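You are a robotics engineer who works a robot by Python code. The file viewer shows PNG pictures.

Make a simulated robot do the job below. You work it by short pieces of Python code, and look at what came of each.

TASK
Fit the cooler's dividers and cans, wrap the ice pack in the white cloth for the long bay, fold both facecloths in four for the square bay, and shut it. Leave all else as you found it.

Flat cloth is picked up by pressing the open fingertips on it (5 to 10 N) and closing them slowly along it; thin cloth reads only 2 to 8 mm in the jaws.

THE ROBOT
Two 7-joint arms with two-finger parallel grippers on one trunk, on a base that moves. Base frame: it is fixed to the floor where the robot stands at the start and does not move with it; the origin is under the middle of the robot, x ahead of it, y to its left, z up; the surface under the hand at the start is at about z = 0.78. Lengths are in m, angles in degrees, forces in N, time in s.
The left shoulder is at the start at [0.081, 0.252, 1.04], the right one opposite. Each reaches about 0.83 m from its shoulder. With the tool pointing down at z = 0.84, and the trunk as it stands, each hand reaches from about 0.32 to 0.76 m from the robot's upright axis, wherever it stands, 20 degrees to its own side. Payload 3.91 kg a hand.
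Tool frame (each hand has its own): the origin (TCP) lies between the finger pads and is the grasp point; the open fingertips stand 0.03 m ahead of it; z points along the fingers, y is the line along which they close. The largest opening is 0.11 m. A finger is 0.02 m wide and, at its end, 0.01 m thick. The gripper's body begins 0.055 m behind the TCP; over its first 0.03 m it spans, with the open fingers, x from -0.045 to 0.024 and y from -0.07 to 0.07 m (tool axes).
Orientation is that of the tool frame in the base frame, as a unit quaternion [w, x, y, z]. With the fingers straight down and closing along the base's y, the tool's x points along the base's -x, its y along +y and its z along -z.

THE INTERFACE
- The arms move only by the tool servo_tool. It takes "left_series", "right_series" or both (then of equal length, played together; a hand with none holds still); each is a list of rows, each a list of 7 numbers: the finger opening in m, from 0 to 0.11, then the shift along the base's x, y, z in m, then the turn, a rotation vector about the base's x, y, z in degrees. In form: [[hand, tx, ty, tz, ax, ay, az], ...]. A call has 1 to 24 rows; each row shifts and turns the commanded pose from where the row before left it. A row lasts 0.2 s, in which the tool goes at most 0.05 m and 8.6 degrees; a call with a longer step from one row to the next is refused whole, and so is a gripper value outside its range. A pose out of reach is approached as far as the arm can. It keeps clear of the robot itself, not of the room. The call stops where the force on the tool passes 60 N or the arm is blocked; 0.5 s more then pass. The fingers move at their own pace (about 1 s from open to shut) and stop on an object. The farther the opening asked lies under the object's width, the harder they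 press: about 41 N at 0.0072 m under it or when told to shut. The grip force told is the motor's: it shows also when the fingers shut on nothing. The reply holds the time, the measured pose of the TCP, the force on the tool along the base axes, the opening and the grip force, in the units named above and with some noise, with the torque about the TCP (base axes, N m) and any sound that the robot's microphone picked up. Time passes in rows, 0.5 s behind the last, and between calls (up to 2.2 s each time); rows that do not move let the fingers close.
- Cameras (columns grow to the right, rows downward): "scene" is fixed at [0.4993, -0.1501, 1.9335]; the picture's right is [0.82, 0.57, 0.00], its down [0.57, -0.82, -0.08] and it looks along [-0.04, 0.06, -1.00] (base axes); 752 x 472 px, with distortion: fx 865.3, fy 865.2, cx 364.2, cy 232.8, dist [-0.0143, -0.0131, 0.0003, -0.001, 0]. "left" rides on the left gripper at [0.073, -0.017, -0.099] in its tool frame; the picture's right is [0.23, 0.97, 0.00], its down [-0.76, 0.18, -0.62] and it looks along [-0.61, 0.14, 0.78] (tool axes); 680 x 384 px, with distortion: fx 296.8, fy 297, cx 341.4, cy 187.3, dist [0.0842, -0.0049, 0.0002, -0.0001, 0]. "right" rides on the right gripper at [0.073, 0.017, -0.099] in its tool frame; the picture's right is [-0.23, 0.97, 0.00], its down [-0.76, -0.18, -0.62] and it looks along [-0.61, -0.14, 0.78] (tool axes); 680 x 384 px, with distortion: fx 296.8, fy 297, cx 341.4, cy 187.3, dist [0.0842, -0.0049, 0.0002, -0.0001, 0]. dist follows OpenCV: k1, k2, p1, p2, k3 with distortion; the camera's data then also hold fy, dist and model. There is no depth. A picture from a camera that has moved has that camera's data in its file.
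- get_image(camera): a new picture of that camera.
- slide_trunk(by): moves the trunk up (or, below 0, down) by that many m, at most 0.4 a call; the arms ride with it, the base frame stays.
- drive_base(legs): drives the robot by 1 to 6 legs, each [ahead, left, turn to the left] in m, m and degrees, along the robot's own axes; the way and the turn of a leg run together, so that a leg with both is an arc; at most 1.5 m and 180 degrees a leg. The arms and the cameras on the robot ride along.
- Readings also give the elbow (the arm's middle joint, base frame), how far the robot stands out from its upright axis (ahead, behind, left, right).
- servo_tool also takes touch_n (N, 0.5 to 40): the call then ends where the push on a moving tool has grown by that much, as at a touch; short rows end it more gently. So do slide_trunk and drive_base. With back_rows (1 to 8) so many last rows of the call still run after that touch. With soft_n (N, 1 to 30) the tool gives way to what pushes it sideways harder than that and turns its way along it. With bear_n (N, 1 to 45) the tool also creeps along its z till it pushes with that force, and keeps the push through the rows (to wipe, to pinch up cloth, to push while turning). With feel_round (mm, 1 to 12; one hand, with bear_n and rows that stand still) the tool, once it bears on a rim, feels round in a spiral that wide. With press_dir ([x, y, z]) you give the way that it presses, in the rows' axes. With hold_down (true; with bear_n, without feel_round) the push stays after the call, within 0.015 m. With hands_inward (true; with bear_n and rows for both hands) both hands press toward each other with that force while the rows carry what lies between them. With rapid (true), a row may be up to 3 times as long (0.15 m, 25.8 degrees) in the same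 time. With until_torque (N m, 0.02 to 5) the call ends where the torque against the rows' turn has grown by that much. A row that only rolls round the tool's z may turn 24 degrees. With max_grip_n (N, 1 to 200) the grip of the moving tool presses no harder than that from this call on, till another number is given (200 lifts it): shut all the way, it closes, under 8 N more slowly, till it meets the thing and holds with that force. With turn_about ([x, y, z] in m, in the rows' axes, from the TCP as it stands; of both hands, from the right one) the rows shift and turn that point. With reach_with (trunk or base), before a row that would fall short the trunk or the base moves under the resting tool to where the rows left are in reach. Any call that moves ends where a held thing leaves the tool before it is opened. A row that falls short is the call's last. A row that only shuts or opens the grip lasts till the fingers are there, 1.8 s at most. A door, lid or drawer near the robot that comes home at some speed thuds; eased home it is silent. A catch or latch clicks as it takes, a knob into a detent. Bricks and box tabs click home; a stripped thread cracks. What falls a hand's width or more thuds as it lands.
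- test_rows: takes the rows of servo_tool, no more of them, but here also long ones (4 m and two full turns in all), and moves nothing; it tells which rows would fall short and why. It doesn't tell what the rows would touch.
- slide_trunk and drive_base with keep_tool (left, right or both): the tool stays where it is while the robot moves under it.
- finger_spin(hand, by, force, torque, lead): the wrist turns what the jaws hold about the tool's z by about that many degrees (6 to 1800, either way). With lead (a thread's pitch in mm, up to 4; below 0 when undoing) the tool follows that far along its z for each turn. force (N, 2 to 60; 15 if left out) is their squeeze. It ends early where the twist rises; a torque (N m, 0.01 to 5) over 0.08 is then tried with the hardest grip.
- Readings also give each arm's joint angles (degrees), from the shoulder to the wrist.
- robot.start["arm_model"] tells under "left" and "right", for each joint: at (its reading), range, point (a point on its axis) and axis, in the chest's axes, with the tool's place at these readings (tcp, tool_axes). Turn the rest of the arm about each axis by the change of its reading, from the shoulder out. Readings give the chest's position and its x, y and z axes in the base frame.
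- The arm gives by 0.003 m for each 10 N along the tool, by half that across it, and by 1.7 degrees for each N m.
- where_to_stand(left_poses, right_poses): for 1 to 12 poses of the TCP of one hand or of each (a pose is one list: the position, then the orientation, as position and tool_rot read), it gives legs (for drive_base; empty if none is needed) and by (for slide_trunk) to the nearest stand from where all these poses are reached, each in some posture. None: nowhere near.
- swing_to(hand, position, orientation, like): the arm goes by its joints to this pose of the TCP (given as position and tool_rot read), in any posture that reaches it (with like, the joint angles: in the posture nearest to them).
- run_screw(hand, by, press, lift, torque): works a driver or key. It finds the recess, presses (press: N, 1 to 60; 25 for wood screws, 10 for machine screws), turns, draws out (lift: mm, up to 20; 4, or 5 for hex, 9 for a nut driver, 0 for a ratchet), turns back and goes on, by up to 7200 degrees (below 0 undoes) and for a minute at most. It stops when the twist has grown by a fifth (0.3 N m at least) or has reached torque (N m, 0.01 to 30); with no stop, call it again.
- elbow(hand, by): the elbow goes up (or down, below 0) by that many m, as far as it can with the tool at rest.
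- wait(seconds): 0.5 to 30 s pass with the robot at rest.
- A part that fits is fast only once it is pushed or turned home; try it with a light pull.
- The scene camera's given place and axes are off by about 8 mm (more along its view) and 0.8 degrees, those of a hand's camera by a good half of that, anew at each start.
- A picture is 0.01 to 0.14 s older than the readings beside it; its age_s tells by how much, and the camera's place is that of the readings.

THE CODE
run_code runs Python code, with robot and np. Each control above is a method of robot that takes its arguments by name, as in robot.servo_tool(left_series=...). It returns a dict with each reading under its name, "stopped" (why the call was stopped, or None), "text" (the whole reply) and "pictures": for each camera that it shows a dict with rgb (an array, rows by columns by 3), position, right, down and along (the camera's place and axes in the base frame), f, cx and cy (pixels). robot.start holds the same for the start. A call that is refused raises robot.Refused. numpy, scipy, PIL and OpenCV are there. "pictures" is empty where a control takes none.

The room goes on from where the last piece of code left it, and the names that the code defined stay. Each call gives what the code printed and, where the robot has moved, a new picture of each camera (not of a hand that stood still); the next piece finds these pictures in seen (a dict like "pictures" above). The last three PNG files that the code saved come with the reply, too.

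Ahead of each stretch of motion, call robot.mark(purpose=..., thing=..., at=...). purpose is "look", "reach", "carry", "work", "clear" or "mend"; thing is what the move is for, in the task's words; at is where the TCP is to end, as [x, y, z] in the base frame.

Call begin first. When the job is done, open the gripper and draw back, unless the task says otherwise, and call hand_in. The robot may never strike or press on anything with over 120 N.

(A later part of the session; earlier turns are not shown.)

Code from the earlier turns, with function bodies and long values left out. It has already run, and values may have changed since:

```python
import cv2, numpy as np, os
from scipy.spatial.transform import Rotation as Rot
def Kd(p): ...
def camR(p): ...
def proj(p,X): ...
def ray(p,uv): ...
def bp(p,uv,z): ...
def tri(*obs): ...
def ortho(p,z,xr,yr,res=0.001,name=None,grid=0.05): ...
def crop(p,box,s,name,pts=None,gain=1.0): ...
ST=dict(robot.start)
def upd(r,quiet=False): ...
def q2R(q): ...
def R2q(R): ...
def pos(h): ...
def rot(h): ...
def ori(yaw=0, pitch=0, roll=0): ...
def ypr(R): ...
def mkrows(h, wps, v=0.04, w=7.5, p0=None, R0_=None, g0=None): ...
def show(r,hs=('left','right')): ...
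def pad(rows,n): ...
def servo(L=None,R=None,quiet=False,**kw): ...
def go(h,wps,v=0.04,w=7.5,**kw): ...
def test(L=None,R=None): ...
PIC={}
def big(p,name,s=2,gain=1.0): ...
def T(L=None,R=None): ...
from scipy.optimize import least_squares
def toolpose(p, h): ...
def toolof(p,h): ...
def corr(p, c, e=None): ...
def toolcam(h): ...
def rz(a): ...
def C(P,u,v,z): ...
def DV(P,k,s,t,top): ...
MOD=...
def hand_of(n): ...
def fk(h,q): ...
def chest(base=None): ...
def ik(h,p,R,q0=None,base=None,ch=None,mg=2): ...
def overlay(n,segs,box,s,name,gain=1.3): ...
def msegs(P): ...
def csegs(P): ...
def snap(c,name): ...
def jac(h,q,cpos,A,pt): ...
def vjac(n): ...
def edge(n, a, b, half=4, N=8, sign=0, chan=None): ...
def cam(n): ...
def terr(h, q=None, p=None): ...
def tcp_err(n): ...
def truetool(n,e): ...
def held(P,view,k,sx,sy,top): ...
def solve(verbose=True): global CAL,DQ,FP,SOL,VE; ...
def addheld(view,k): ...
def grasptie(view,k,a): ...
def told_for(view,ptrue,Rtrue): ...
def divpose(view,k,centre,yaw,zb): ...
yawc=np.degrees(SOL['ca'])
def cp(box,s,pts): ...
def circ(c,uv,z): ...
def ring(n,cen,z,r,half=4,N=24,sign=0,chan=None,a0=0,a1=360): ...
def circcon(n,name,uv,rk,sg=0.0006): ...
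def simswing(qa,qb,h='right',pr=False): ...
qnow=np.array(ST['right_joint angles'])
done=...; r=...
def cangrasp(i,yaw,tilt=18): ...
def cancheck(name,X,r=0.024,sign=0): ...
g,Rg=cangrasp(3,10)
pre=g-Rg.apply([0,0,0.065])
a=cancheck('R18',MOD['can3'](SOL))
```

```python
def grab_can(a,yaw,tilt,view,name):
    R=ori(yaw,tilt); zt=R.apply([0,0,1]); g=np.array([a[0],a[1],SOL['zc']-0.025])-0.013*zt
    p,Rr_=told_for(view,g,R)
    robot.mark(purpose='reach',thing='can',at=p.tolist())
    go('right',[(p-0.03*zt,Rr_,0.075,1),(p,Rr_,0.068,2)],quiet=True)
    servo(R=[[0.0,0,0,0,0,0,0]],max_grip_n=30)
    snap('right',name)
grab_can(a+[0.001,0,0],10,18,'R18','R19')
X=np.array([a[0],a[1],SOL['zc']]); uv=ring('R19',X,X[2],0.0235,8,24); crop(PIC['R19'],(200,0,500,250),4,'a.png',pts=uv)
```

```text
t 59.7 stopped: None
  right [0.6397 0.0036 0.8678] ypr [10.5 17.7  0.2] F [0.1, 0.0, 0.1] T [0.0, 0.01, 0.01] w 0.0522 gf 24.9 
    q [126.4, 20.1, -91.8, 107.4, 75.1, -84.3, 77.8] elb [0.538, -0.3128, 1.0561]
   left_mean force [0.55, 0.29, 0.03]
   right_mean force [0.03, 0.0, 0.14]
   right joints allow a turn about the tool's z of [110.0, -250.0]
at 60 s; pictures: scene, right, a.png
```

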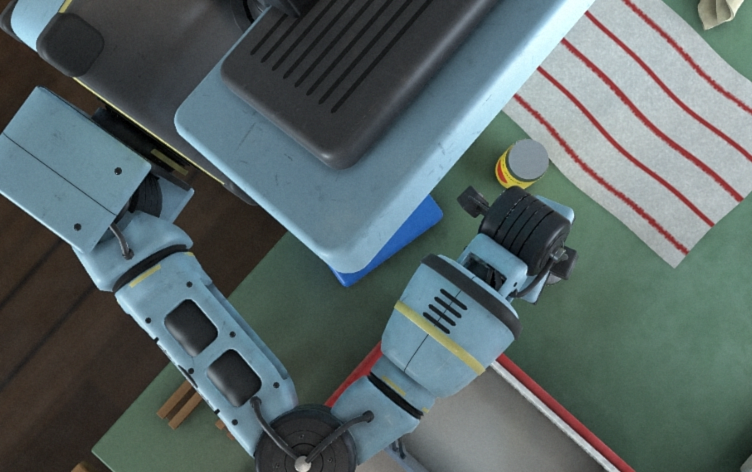

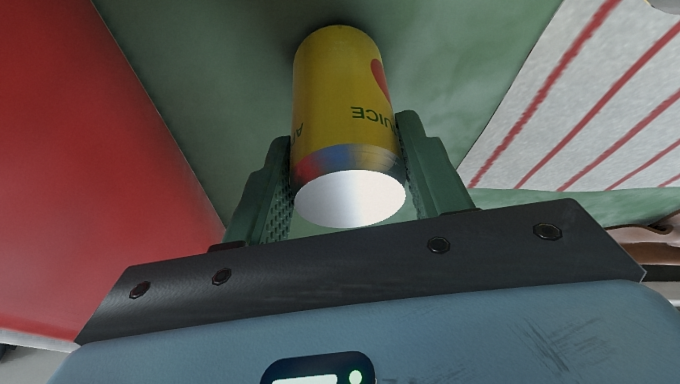

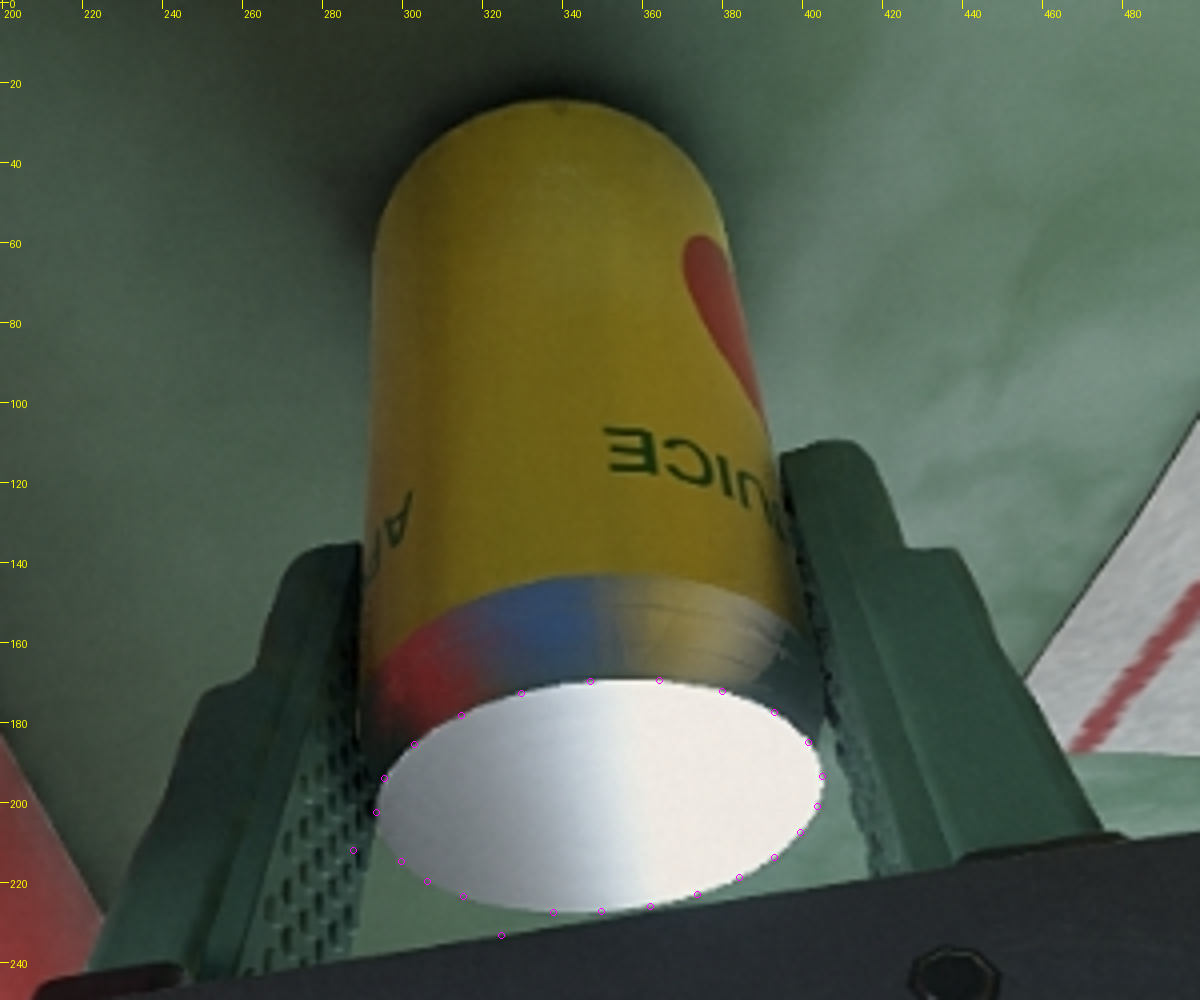

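```python
def canfit(name,guess=None,dbg='b.png'):
    # can pose in the tool frame, from lid rim, sides and foot
    c=corr(toolcam('right'),CAL['right']); cw=cam(name); t,R=truetool(name,VE.get(name,vjac(name)@DQ['right']))
    if guess is None: guess=(R.inv().apply(np.array([XC[0],XC[1],SOL['zc']])-t),R.inv().apply([0,0,-1.]))
    top,ax=guess; Rb=0.0261; H=0.1; rt=0.0235
    im=PIC[name]['rgb'].astype(float)
    def frame(ax):
        e1=np.cross([0,1,0],ax); e1/=np.linalg.norm(e1); return e1,np.cross(ax,e1)
    for it,half in enumerate((7,3)):
        e1,e2=frame(ax); U=[];B=[];S=[]
        for a in np.radians(np.arange(0,360,15)):
            pp=proj(c,[top+rt*(np.cos(b)*e1+np.sin(b)*e2) for b in(a-.05,a+.05)]); m=pp.mean(0); d=pp[1]-pp[0]; d/=np.linalg.norm(d)
            if m[1]<218: U.append(edge(name,m-d*.01,m+d*.01,half,1)[0])
        ych=[0.6,0.2,-0.8]
        for a in np.radians(np.arange(-55,56,12)):
            pp=proj(c,[top+H*ax+Rb*(np.cos(b)*e1+np.sin(b)*e2) for b in(a-.05,a+.05)]); m=pp.mean(0); d=pp[1]-pp[0]; d/=np.linalg.norm(d)
            B.append(edge(name,m-d*.01,m+d*.01,half,1,0,ych)[0])
        for s in np.linspace(0.05,0.092,5):
            X=top+s*ax; v=X-c['position']; v-=ax*(v@ax); D=np.linalg.norm(v); v/=D; w=np.cross(ax,v); sa=Rb/D
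            for sg in(1,-1):
                o=Rb*(sg*w*np.sqrt(1-sa*sa)-v*sa); pp=proj(c,[X+o-0.002*ax,X+o+0.002*ax]); m=pp.mean(0); d=pp[1]-pp[0]; d/=np.linalg.norm(d)
                S.append(edge(name,m-d*.01,m+d*.01,half,1,0,ych)[0])
        U,B,S=map(np.array,(U,B,S)); rU,rB,rS=ray(c,U),ray(c,B),ray(c,S); o=c['position']
        def f(x):
            tp=x[:3]; a=np.array([x[3],x[4],1.]); a/=np.linalg.norm(a)
            def rad(rs,p0): 
                X=o+rs*(((p0-o)@a)/(rs@a))[:,None]; return np.linalg.norm(X-p0,axis=1)
            n=np.cross(rS,a); n/=np.linalg.norm(n,axis=1,keepdims=True)
            return np.r_[(rad(rU,tp)-x[5])/0.0003,(rad(rB,tp+x[6]*a)-Rb)/0.0005,(np.abs(n@(tp-o))-Rb)/0.0003,(x[5]-0.0235)/0.0004,(x[6]-0.1)/0.003,(x[3:5]-guess[1][:2]/guess[1][2])/0.01]
        s=least_squares(f,np.r_[top,ax[:2]/ax[2],rt,H],loss='cauchy',f_scale=1.0,x_scale=0.001)
        top=s.x[:3]; ax=np.array([s.x[3],s.x[4],1.]); ax/=np.linalg.norm(ax); rt,H=s.x[5:7]
    print('top',np.round(top,4),'guess',np.round(guess[0],4),'ax',np.round(ax,4),np.round(guess[1],4),'rt',round(rt,4),'H',round(H,4),'med',np.median(np.abs(s.fun)).round(2),'bottom',np.round(top+H*ax,4))
    crop(PIC[name],(200,0,500,250),3,dbg,pts=np.r_[U,B,S])
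    return top,ax,H
XC=a+[0.001,0,0]
CAN=canfit('R19')
def holepos(k): 
    X=MOD[f'h{k}'](SOL).copy(); X[:2]+=[0.0004,-0.0008]; return X
def canpose(view,CAN,X,yaw,zb):
    top,ax,H=CAN
    R0_=ori(yaw,np.degrees(np.arctan2(ax[0],ax[2]))); d=R0_.apply(ax); Rt=Rot.from_rotvec(np.cross(d,[0,0,-1.]))*R0_
    return told_for(view,np.array([X[0],X[1],zb])-Rt.apply(top+H*ax),Rt)
YH=yawc-14
p_,R_=canpose('R8',CAN,holepos(0),YH,SOL['zr']+0.014); print(p_,ypr(R_))
Pg=pos('right')
Rr=mkrows('right',[(Pg+[0,0,0.03],None,0.0,2),((Pg[0]+0.005,Pg[1]-0.02,p_[2]),None,0.0,4),(p_,R_,0.0)]); print(len(Rr),T(None,Rr+[[0,0,0,-0.135,0,0,0]]))
```

```text
top [-0.0081  0.0003 -0.0089] guess [-0.0083 -0.     -0.011 ] ax [3.081e-01 8.000e-04 9.514e-01] [ 3.083e-01 -4.000e-04  9.513e-01] rt 0.0237 H 0.0925 med 0.08 bottom [0.0204 0.0004 0.0791]
[ 0.78282356 -0.50230681  1.01035106] [-20.2  17.9  -0.1]
19 every row is in reach
at 60 s; pictures: scene, b.png
```

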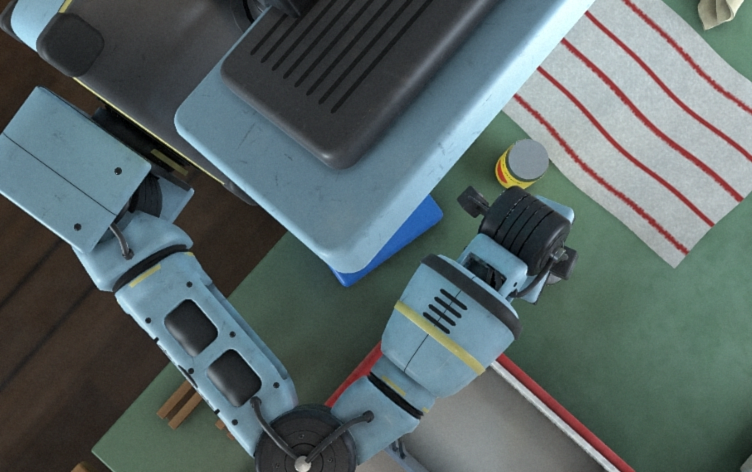

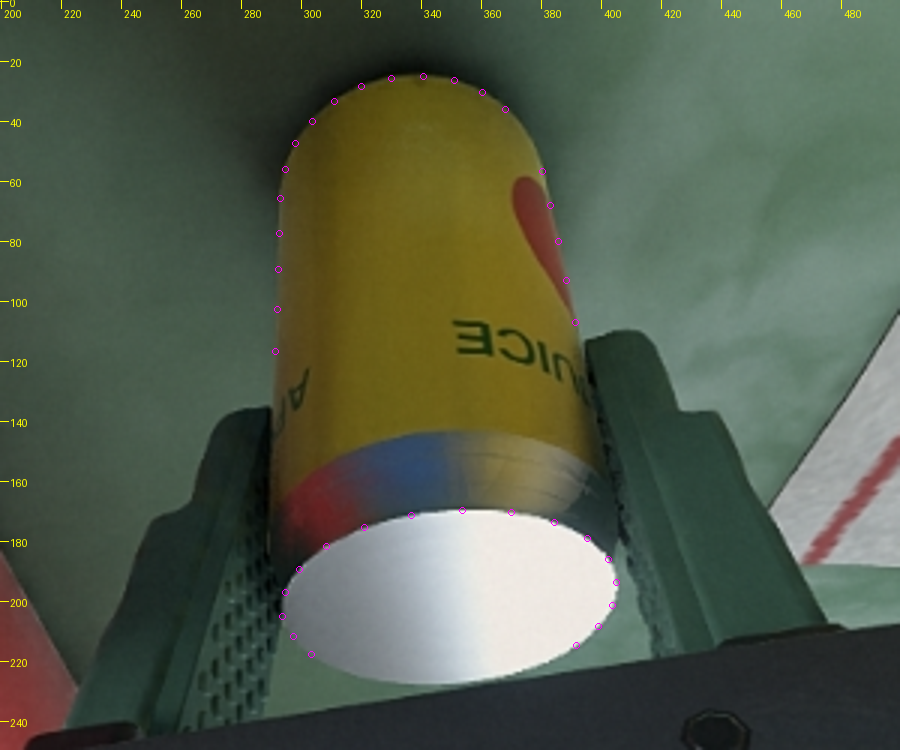

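```python
robot.mark(purpose='carry',thing='can',at=p_.tolist())
servo(R=Rr); R20=snap('right','R20')
def hsegs(P):
    M=lambda k:MOD[k](P); sg=[(M('hNR'),M('hFR')),(M('hFR'),M('hFL')),(M('hFL'),M('hNL')),(M('hNL'),M('hNR'))]
    for k in range(3):
        X=holepos(k); aa=np.radians(np.arange(0,361,20)); Q=np.c_[X[0]+0.0276*np.cos(aa),X[1]+0.0276*np.sin(aa),np.full(len(aa),X[2])]; sg+=[(Q[i],Q[i+1]) for i in range(len(aa)-1)]
    sg+=[(C(P,P['gu']+s*P['th']/2,0,P['zf']+0.1),C(P,P['gu']+s*P['th']/2,P['gv'],P['zf']+0.1)) for s in(1,-1)]
    return sg
overlay('R20',hsegs(SOL)+csegs(SOL),(150,0,620,200),3.2,'a.png'); crop(R20,(150,0,620,200),3.2,'b.png',gain=1.3)
```

```text
t 64.0 stopped: None
  right [ 0.7829 -0.5027  1.0102] ypr [-19.8  17.8  -0.2] F [0.2, 0.3, -1.9] T [-0.03, 0.02, -0.01] w 0.0522 gf 25.2 
    q [137.1, 52.6, -84.0, 56.7, 80.3, -92.2, 22.7] elb [0.4351, -0.4729, 1.0949]
   right joints allow a turn about the tool's z of [150.0, -190.0]
at 64 s; pictures: scene, right, a.png, b.png
```

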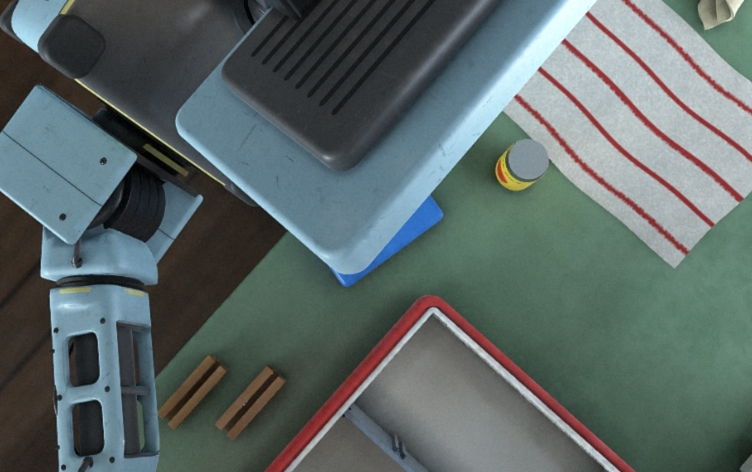

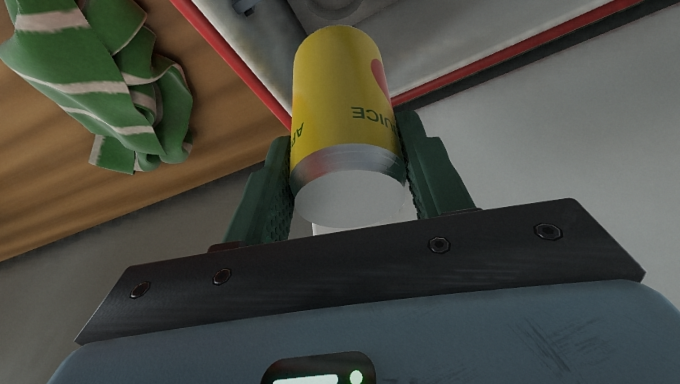

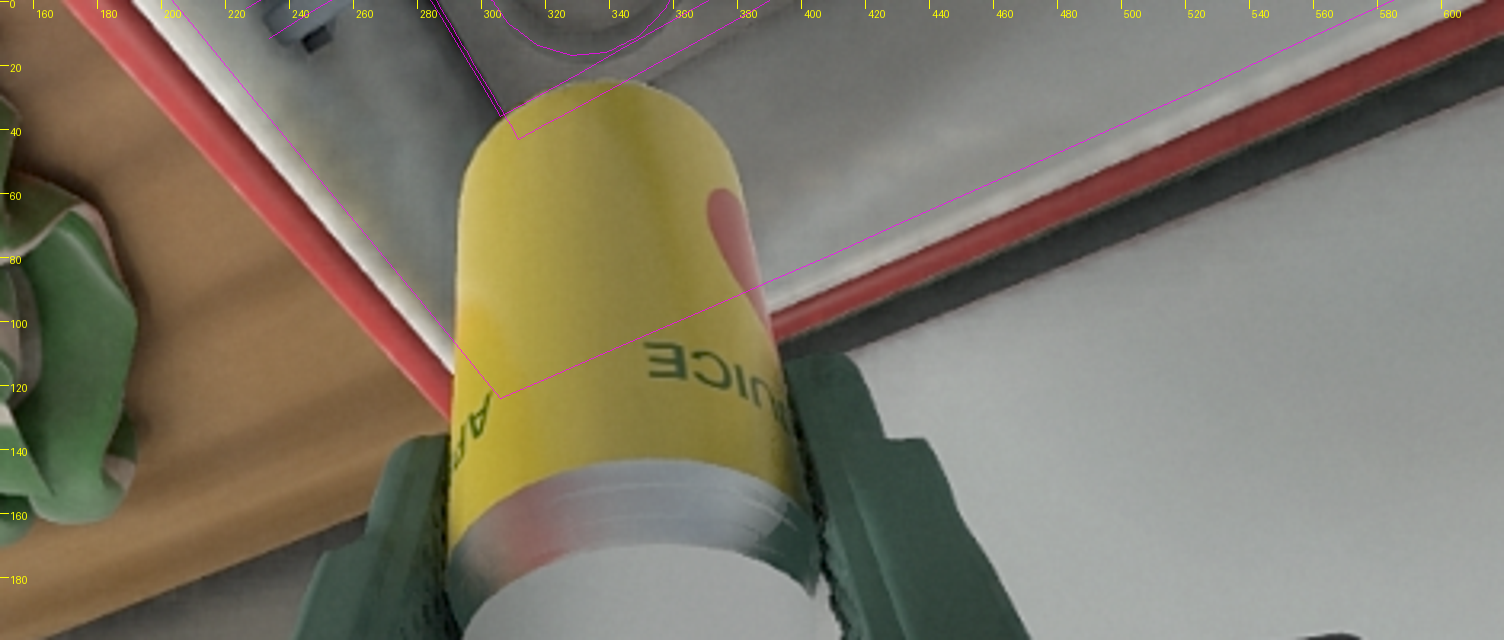

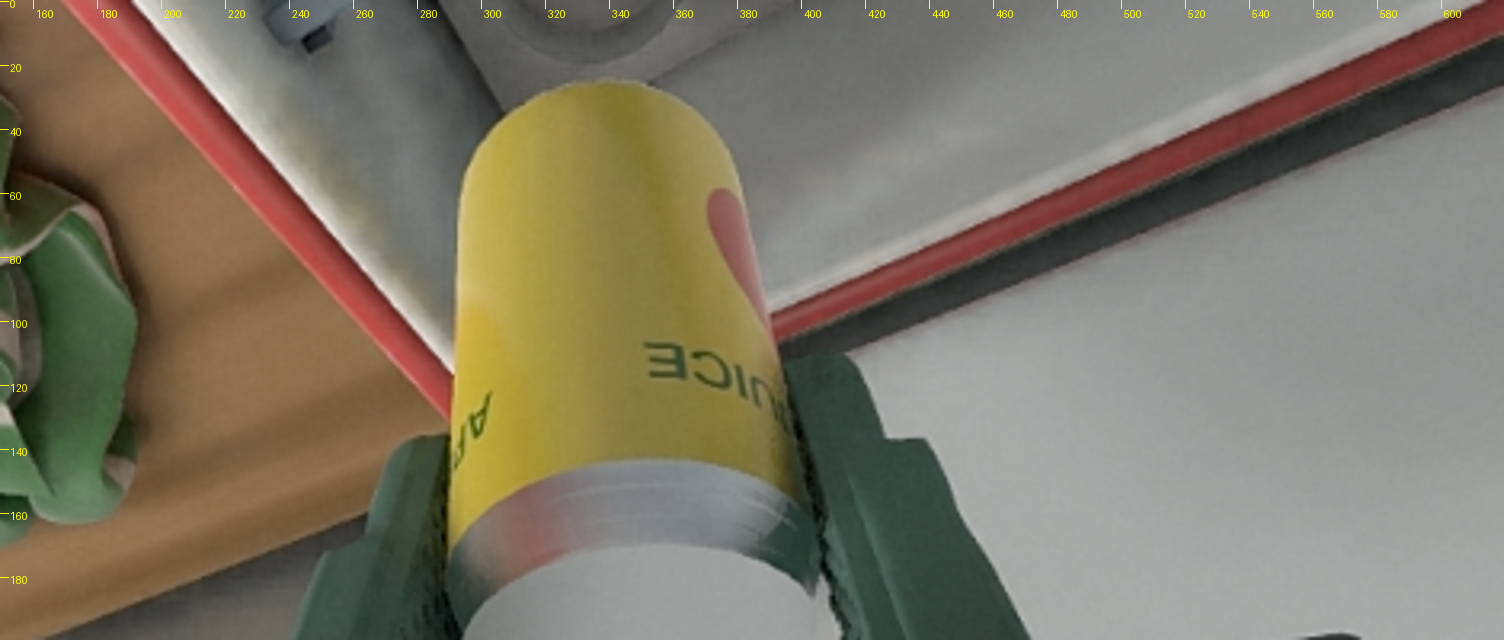

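```python
fw=rz(np.radians(YH))@np.array([1,0,0])
DOFF=0.0018*fw
p2=p_+DOFF; p2[2]=p_[2]-(SOL['zr']+0.014-0.826)
robot.mark(purpose='carry',thing='can',at=p2.tolist())
go('right',[(p2+[0,0,0.02],R_,0.0,3),(p2,R_,0.0,2)]); R21=snap('right','R21')
overlay('R21',hsegs(SOL)+csegs(SOL),(100,0,620,220),2.9,'a.png',gain=1.5); crop(R21,(100,0,620,220),2.9,'b.png',gain=1.5)
```

```text
t 65.5 stopped: None
  right [ 0.7847 -0.5023  0.9054] ypr [-20.4  17.8  -0.2] F [0.3, 0.2, -1.8] T [-0.02, 0.05, -0.01] w 0.0522 gf 24.4 
    q [127.2, 56.6, -87.0, 63.5, 80.8, -80.5, 27.5] elb [0.424, -0.488, 1.0531]
   right joints allow a turn about the tool's z of [140.0, -200.0]
at 66 s; pictures: scene, right, a.png, b.png
```

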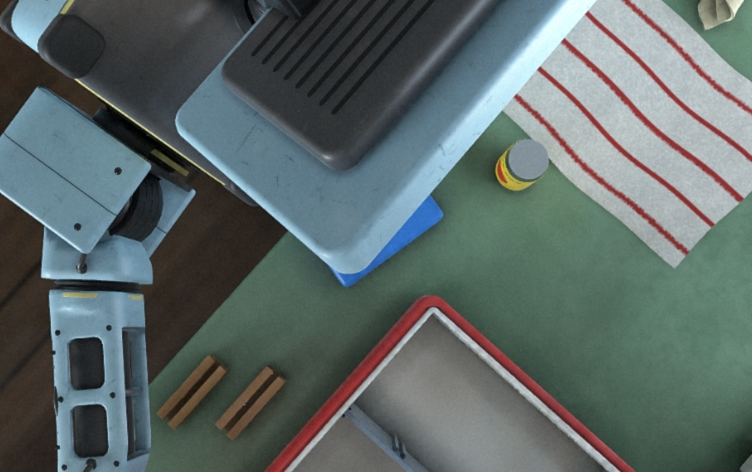

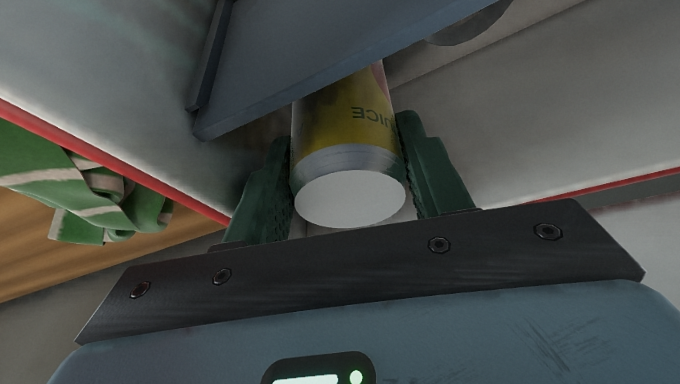

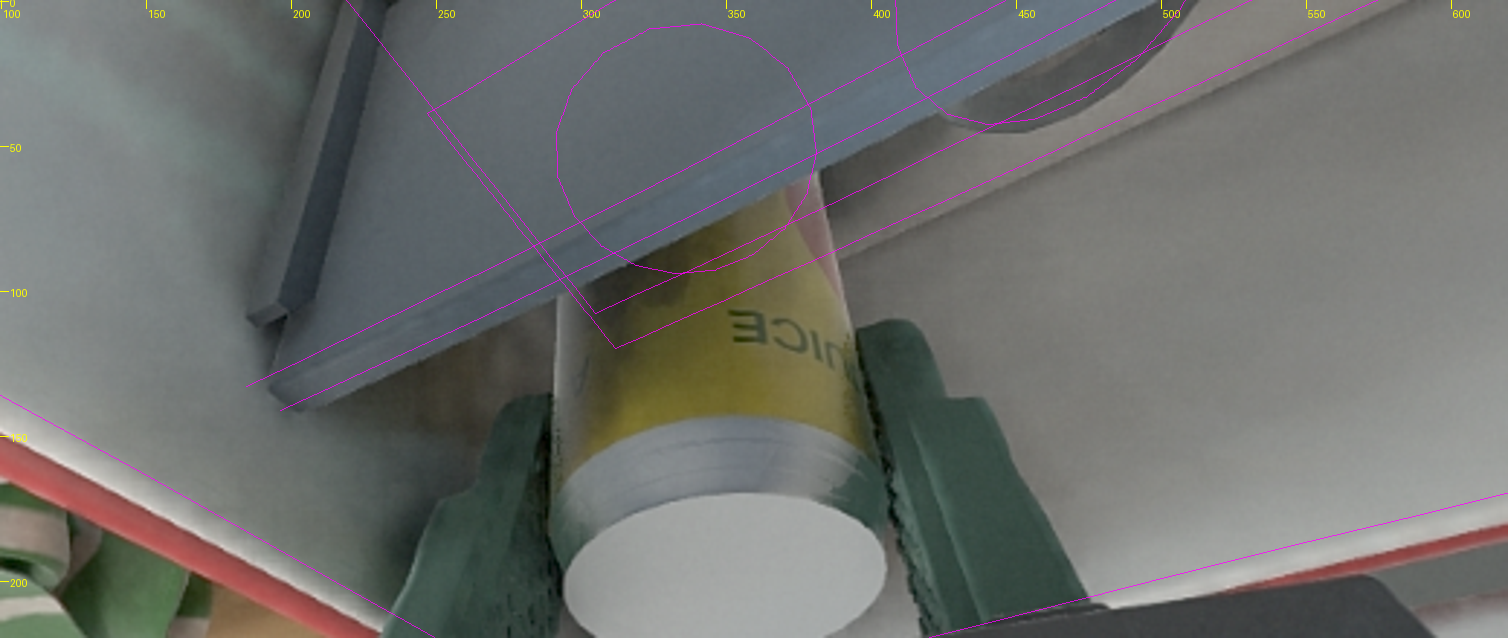

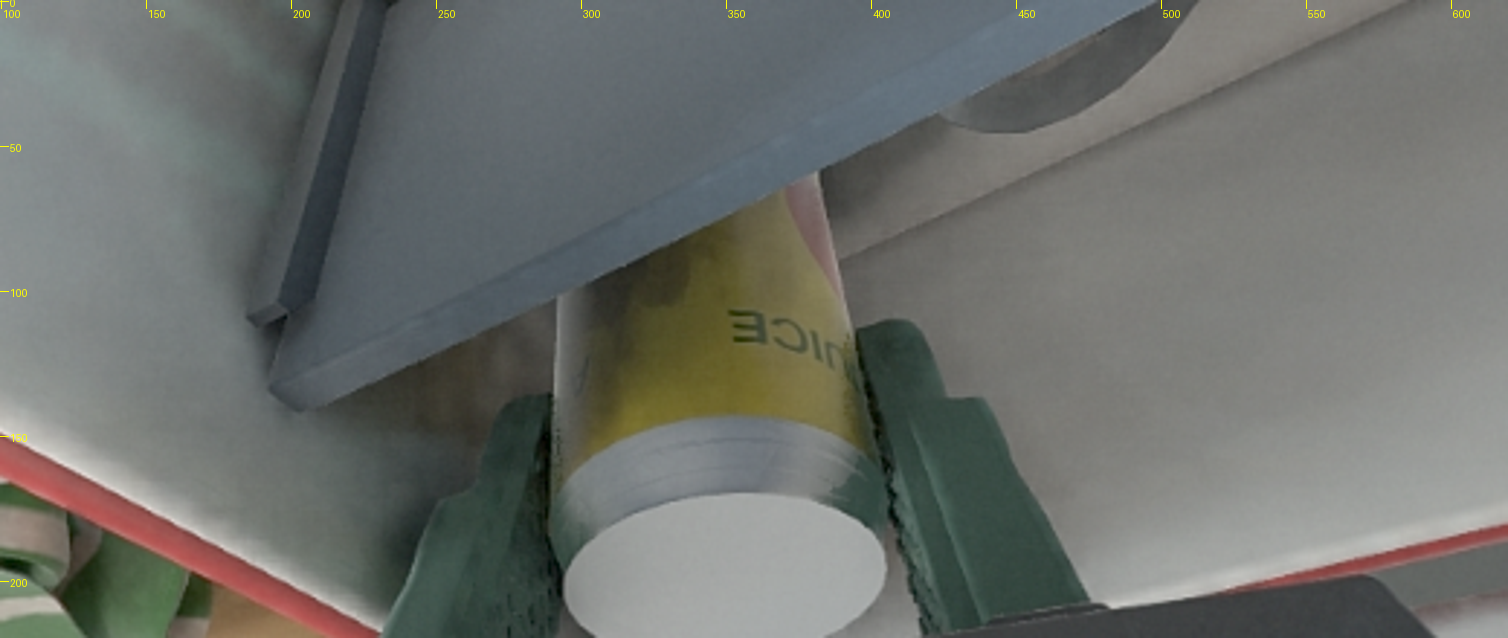

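```python
robot.mark(purpose='carry',thing='can',at=(p2-[0,0,0.026]).tolist())
z0=pos('right')[2]
r=servo(R=[[0,0,0,-0.008,0,0,0]]*4,touch_n=5); print('sank',z0-pos('right')[2])
```

```text
t 67.3 stopped: stopped in row 4 (right hand): the force on the tool changed by as much as was asked; the commanded pose now lies on the row's line, as far along as the tool got
  right [ 0.7843 -0.5022  0.8861] ypr [-20.4  18.1  -0. ] F [0.0, 0.0, 0.5] T [0.03, 0.01, 0.0] w 0.0522 gf 24.6 
    q [124.7, 57.2, -86.5, 64.5, 80.2, -78.3, 28.2] elb [0.421, -0.491, 1.0449]
   right joints allow a turn about the tool's z of [140.0, -200.0]
   stopped in row 4 (right hand) the force on the tool changed by as much as was asked; the commanded pose now lies on the row's line, as far along as the tool got
sank 0.019299999999999984
at 67 s; pictures: scene, right
```

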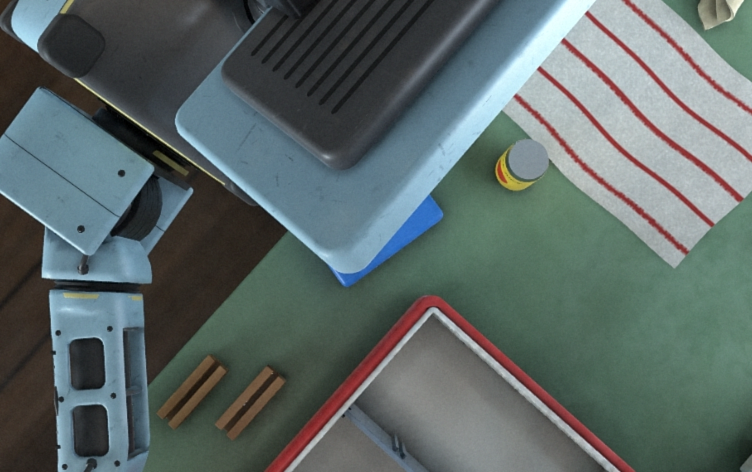

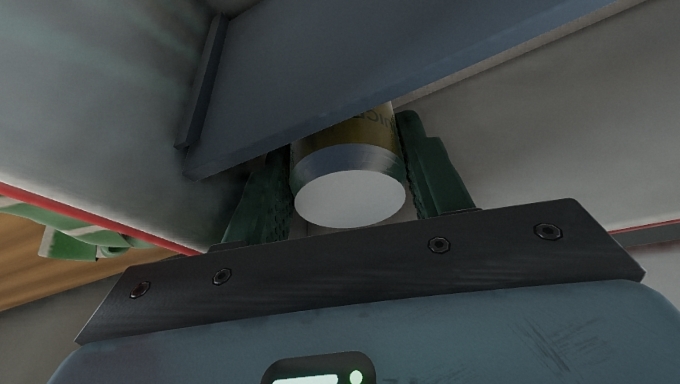

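```python
for n,k,uv in(('R8',0,cp((165,120),10,[(1000,630),(900,612),(1100,610)])),('R15',0,cp((350,0),5,[(235,632),(310,610),(360,560)])),('R1',1,cp((225,60),8,[(700,337),(650,328),(750,328)]))):
    X=holepos(k); c=cam(n)
    for z in(0.796,0.799,0.802,0.805): print(n,z,np.round(np.linalg.norm(bp(c,uv,z)[:,:2]-X[:2],axis=1),4))
t,R=truetool('R21',vjac('R21')@DQ['right']); print('can edge z now',(t+R.apply(CAN[0]+CAN[2]*CAN[1]))[2]-0.0193)
t,R=truetool('R19',vjac('R19')@DQ['right']); print('can edge z on table',(t+R.apply(CAN[0]+CAN[2]*CAN[1]))[2],SOL['zt'])
```

```text
R8 0.796 [0.0277 0.0283 0.0279]
R8 0.799 [0.0253 0.0258 0.0264]
R8 0.802 [0.0231 0.0232 0.0251]
R8 0.805 [0.0208 0.0207 0.024 ]
R15 0.796 [0.0267 0.0267 0.0273]
R15 0.799 [0.0252 0.0251 0.0261]
R15 0.802 [0.0237 0.0234 0.0249]
R15 0.805 [0.0222 0.0218 0.0238]
R1 0.796 [0.0286 0.0284 0.0289]
R1 0.799 [0.0255 0.0257 0.0261]
R1 0.802 [0.0223 0.0231 0.0233]
R1 0.805 [0.0192 0.0207 0.0206]
can edge z now 0.8061488456668449
can edge z on table 0.7881005476357418 0.7836158189928397
at 67 s; pictures: none, as the robot has not moved
```

```python
R22=snap('right','R22')
robot.mark(purpose='work',thing='can',at=(p2-[0,0,0.026]).tolist())
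r=servo(R=[[0,0,0,-0.002,0,0,0]]*4,touch_n=10); print('sank',z0-pos('right')[2])
R23=snap('right','R23')
overlay('R23',hsegs(SOL)+csegs(SOL),(100,0,680,260),2.6,'a.png',gain=1.6)
```

```text
t 68.8 stopped: stopped in row 4 (right hand): the force on the tool changed by as much as was asked; the commanded pose now lies on the row's line, as far along as the tool got
  right [ 0.7849 -0.502   0.886 ] ypr [-20.4  18.   -0. ] F [-0.1, 1.2, 0.5] T [0.03, 0.02, -0.01] w 0.0522 gf 24.7 
    q [124.5, 57.0, -86.2, 64.1, 80.1, -78.4, 28.0] elb [0.4219, -0.4902, 1.044]
   right joints allow a turn about the tool's z of [140.0, -200.0]
   stopped in row 4 (right hand) the force on the tool changed by as much as was asked; the commanded pose now lies on the row's line, as far along as the tool got
sank 0.019399999999999973
at 69 s; pictures: scene, a.png
```

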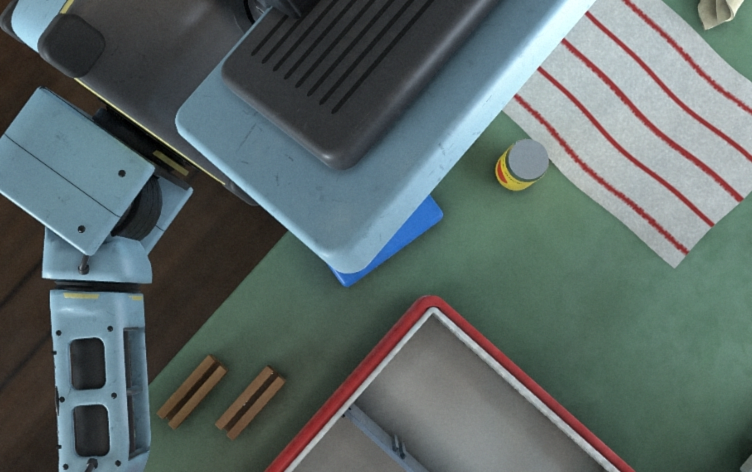

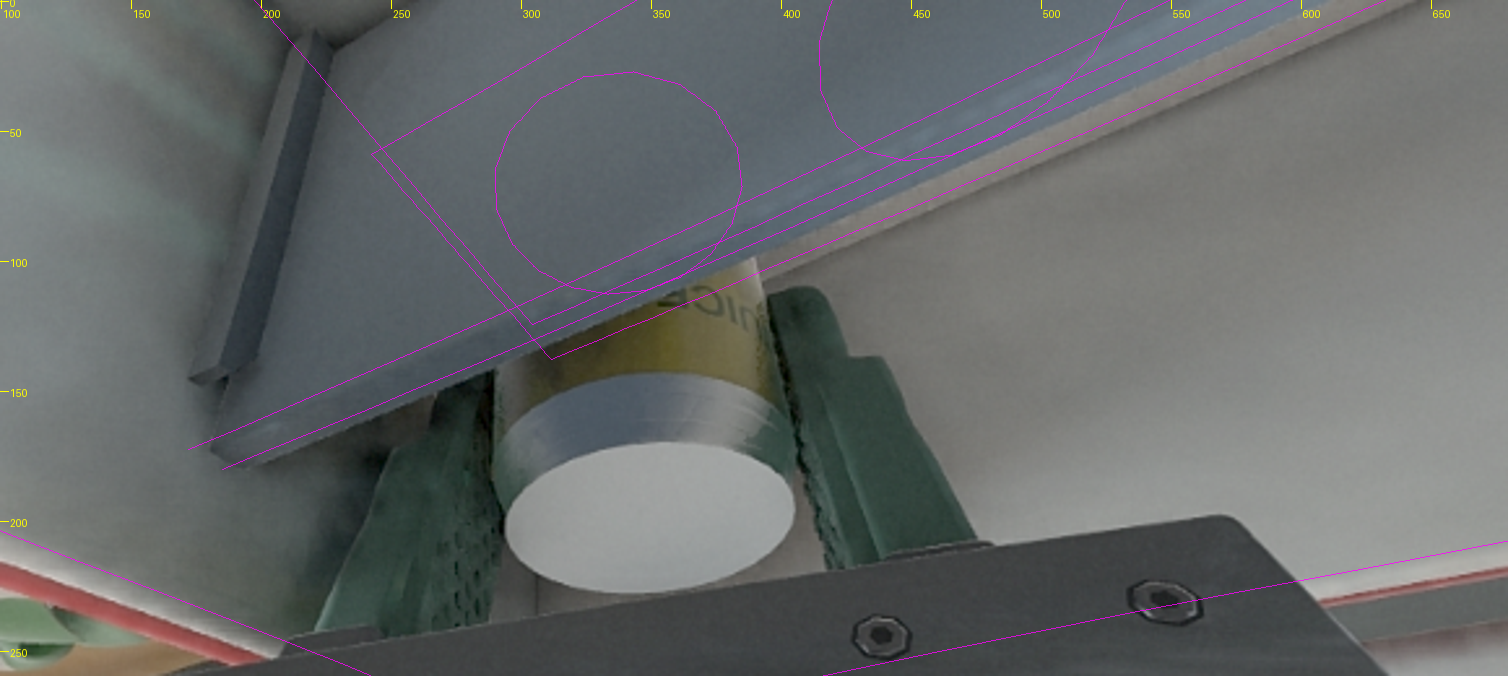

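```python
Pl=pos('right'); ZSET=Pl[2]
g,Rg=cangrasp(2,35); pre=g-Rg.apply([0,0,0.065])
robot.mark(purpose='clear',thing='can',at=(Pl+[-0.02,0,0.09]).tolist())
Rr=mkrows('right',[(None,None,0.058,2),(Pl+[0,0,0.045],None,0.058,2),(Pl+[-0.04,0.025,0.095],ori(-15,16),0.075,2)])
servo(R=Rr); R24=snap('right','R24')
robot.mark(purpose='reach',thing='can',at=g.tolist())
Rr=mkrows('right',[(pre+[0.02,-0.10,0.045],ori(28,18),0.085),(pre,Rg,0.085,3)]); t=T(None,Rr); print(t)
if 'every' in t:
    servo(R=Rr); a=cancheck('R25',MOD['can2'](SOL))
overlay('R24',hsegs(SOL)+csegs(SOL),(100,0,620,220),2.9,'b.png',gain=1.5)
```

```text
t 70.5 stopped: None
  right [ 0.7446 -0.4785  0.9807] ypr [-15.1  16.1   0.2] F [0.3, 0.0, 0.3] T [-0.01, 0.04, 0.0] w 0.075 gf 0.0 
    q [132.6, 60.9, -81.2, 73.9, 82.2, -92.8, 27.0] elb [0.401, -0.5031, 1.073]
   right joints allow a turn about the tool's z of [140.0, -200.0]
every row is in reach
t 74.2 stopped: None
  right [0.5369 0.0781 0.9317] ypr [34.8 17.7 -0.5] F [0.2, 0.0, 0.2] T [-0.02, 0.03, 0.01] w 0.0852 gf 0.0 
    q [132.9, 10.3, -85.4, 115.5, 84.2, -86.3, 71.3] elb [0.544, -0.257, 1.0981]
   right joints allow a turn about the tool's z of [100.0, -240.0]
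lid fit [0.5558 0.0919 0.0236] off [-1.5  1.7] err 0.06
at 74 s; pictures: scene, right, a.png, b.png
```

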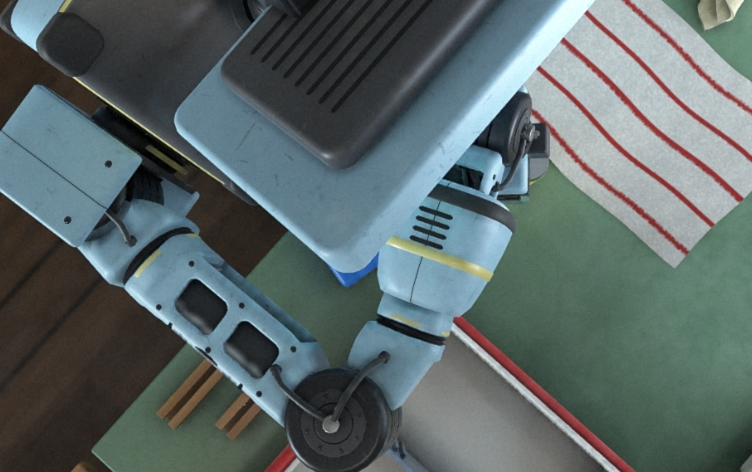

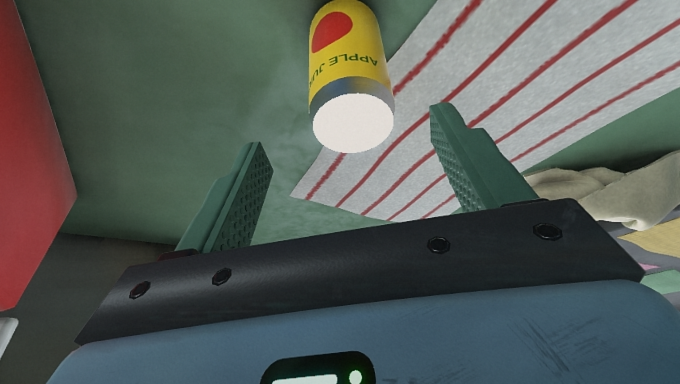

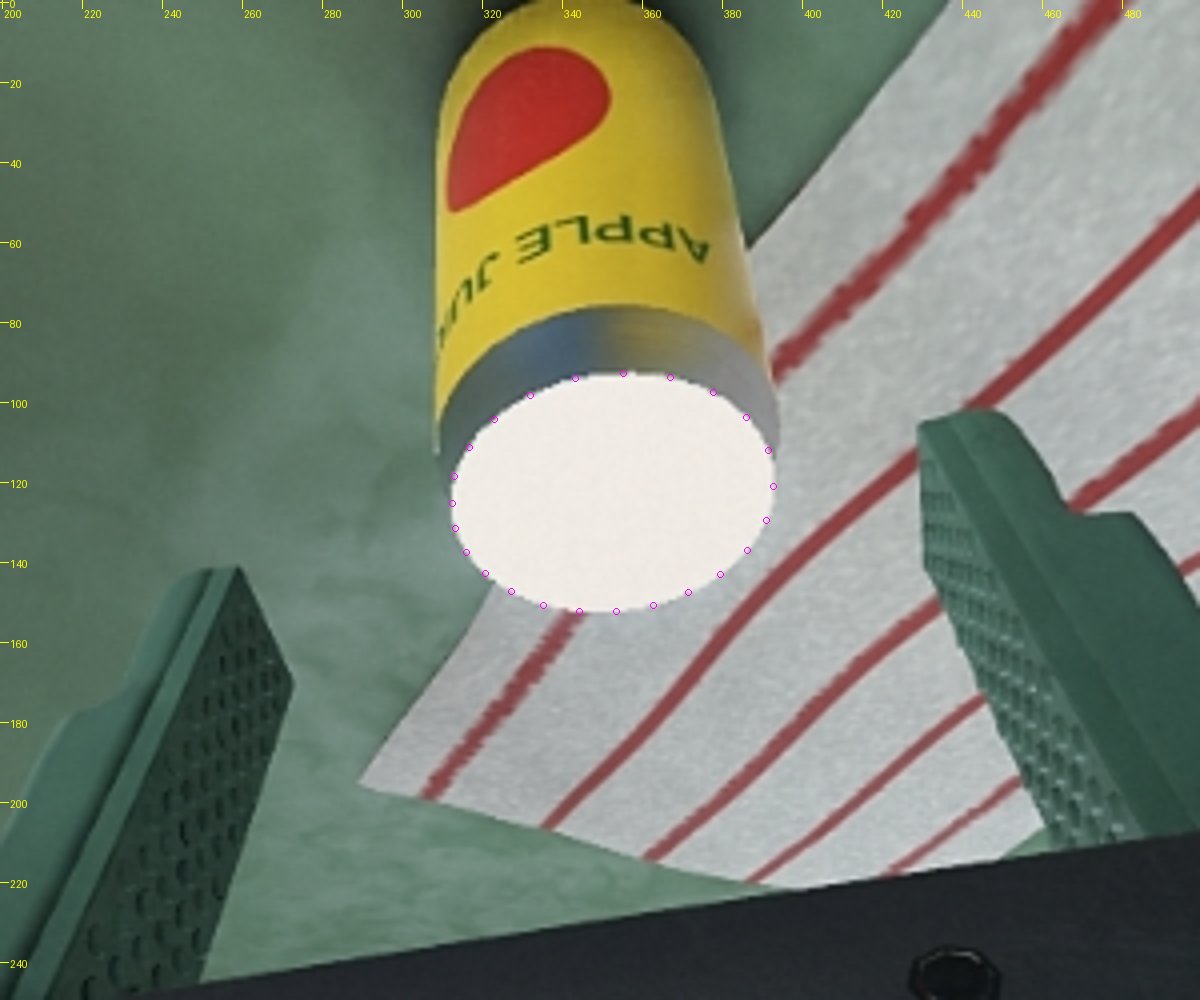

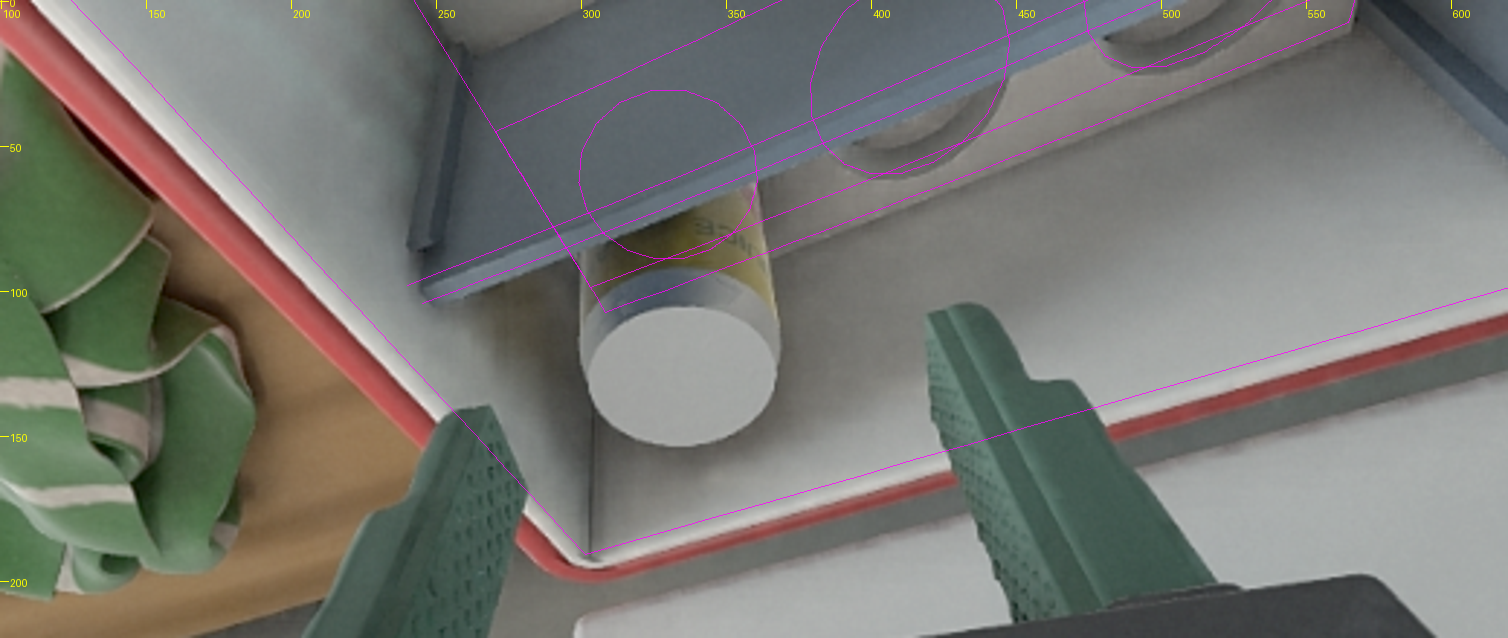

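```python
def lidz(n,X):
    uv=ring(n,X,X[2],0.0236,6,24)
    for z in(0.893,0.896,0.899,0.902):
        a_,er=circ(cam(n),uv,z); print('  z',z,np.round((a_[:2]-X[:2])*1000,1),round(a_[2],4),round(er*1000,2))
X=holepos(0); X[2]=0.897; lidz('R24',X)
grab_can(a+[0.0008,0.0005,0],35,18,'R25','R26'); XC=a+[0.0008,0.0005,0]
CAN=canfit('R26')
p_,R_=canpose('R8',CAN,holepos(1),YH,SOL['zr']+0.016); p_=p_+0.001*fw; print(p_,ypr(R_))
Pg=pos('right')
Rr=mkrows('right',[(Pg+[0,0,0.03],None,0.0,2),((Pg[0]+0.035,Pg[1]-0.08,p_[2]),ori(28,18),0.0,4),(p_,R_,0.0)]); t=T(None,Rr+[[0,0,0,-0.135,0,0,0]]); print(len(Rr),t)
if 'every' in t and ST['right_grip_width']>0.05:
    robot.mark(purpose='carry',thing='can',at=p_.tolist())
    p2=p_.copy(); p2[2]=p_[2]-(SOL['zr']+0.016-0.83)
    servo(R=Rr+mkrows('right',[(p2+[0,0,0.02],R_,0.0,3),(p2,R_,0.0,2)],p0=p_,R0_=R_)); R27=snap('right','R27')
    overlay('R27',hsegs(SOL)+csegs(SOL),(100,0,620,220),2.9,'a.png',gain=1.5)
```

```text
z 0.893 [ 6.4 -3.1] 0.0248 0.35
  z 0.896 [ 3.8 -1.8] 0.0244 0.34
  z 0.899 [ 1.3 -0.6] 0.0239 0.33
  z 0.902 [-1.3  0.7] 0.0235 0.33
t 76.7 stopped: None
  right [0.5503 0.0911 0.8678] ypr [35.5 18.1  0.6] F [0.1, 0.1, 0.2] T [-0.03, 0.02, 0.0] w 0.0525 gf 24.5 
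    q [126.1, 9.1, -91.1, 113.2, 75.4, -81.4, 70.0] elb [0.549, -0.2499, 1.0561]
   left_mean force [0.37, -0.01, 0.15]
   right_mean force [0.12, 0.07, 0.21]
   right joints allow a turn about the tool's z of [120.0, -240.0]
top [-0.0075  0.0004 -0.0099] guess [-0.0079  0.0003 -0.012 ] ax [ 0.3103 -0.0046  0.9506] [ 0.313  -0.0048  0.9498] rt 0.0237 H 0.0926 med 0.08 bottom [0.0212 0.     0.0781]
[ 0.79333986 -0.429748    1.01168292] [-20.3  18.1   0.2]
19 every row is in reach
t 81.9 stopped: None
  right [ 0.7935 -0.4305  0.9089] ypr [-20.1  17.9  -0.1] F [0.3, -0.1, -1.9] T [0.01, 0.04, 0.0] w 0.0525 gf 24.3 
    q [126.5, 53.1, -85.5, 71.0, 78.3, -82.9, 38.2] elb [0.439, -0.475, 1.053]
   right joints allow a turn about the tool's z of [130.0, -210.0]
at 82 s; pictures: scene, right, b.png, a.png
```

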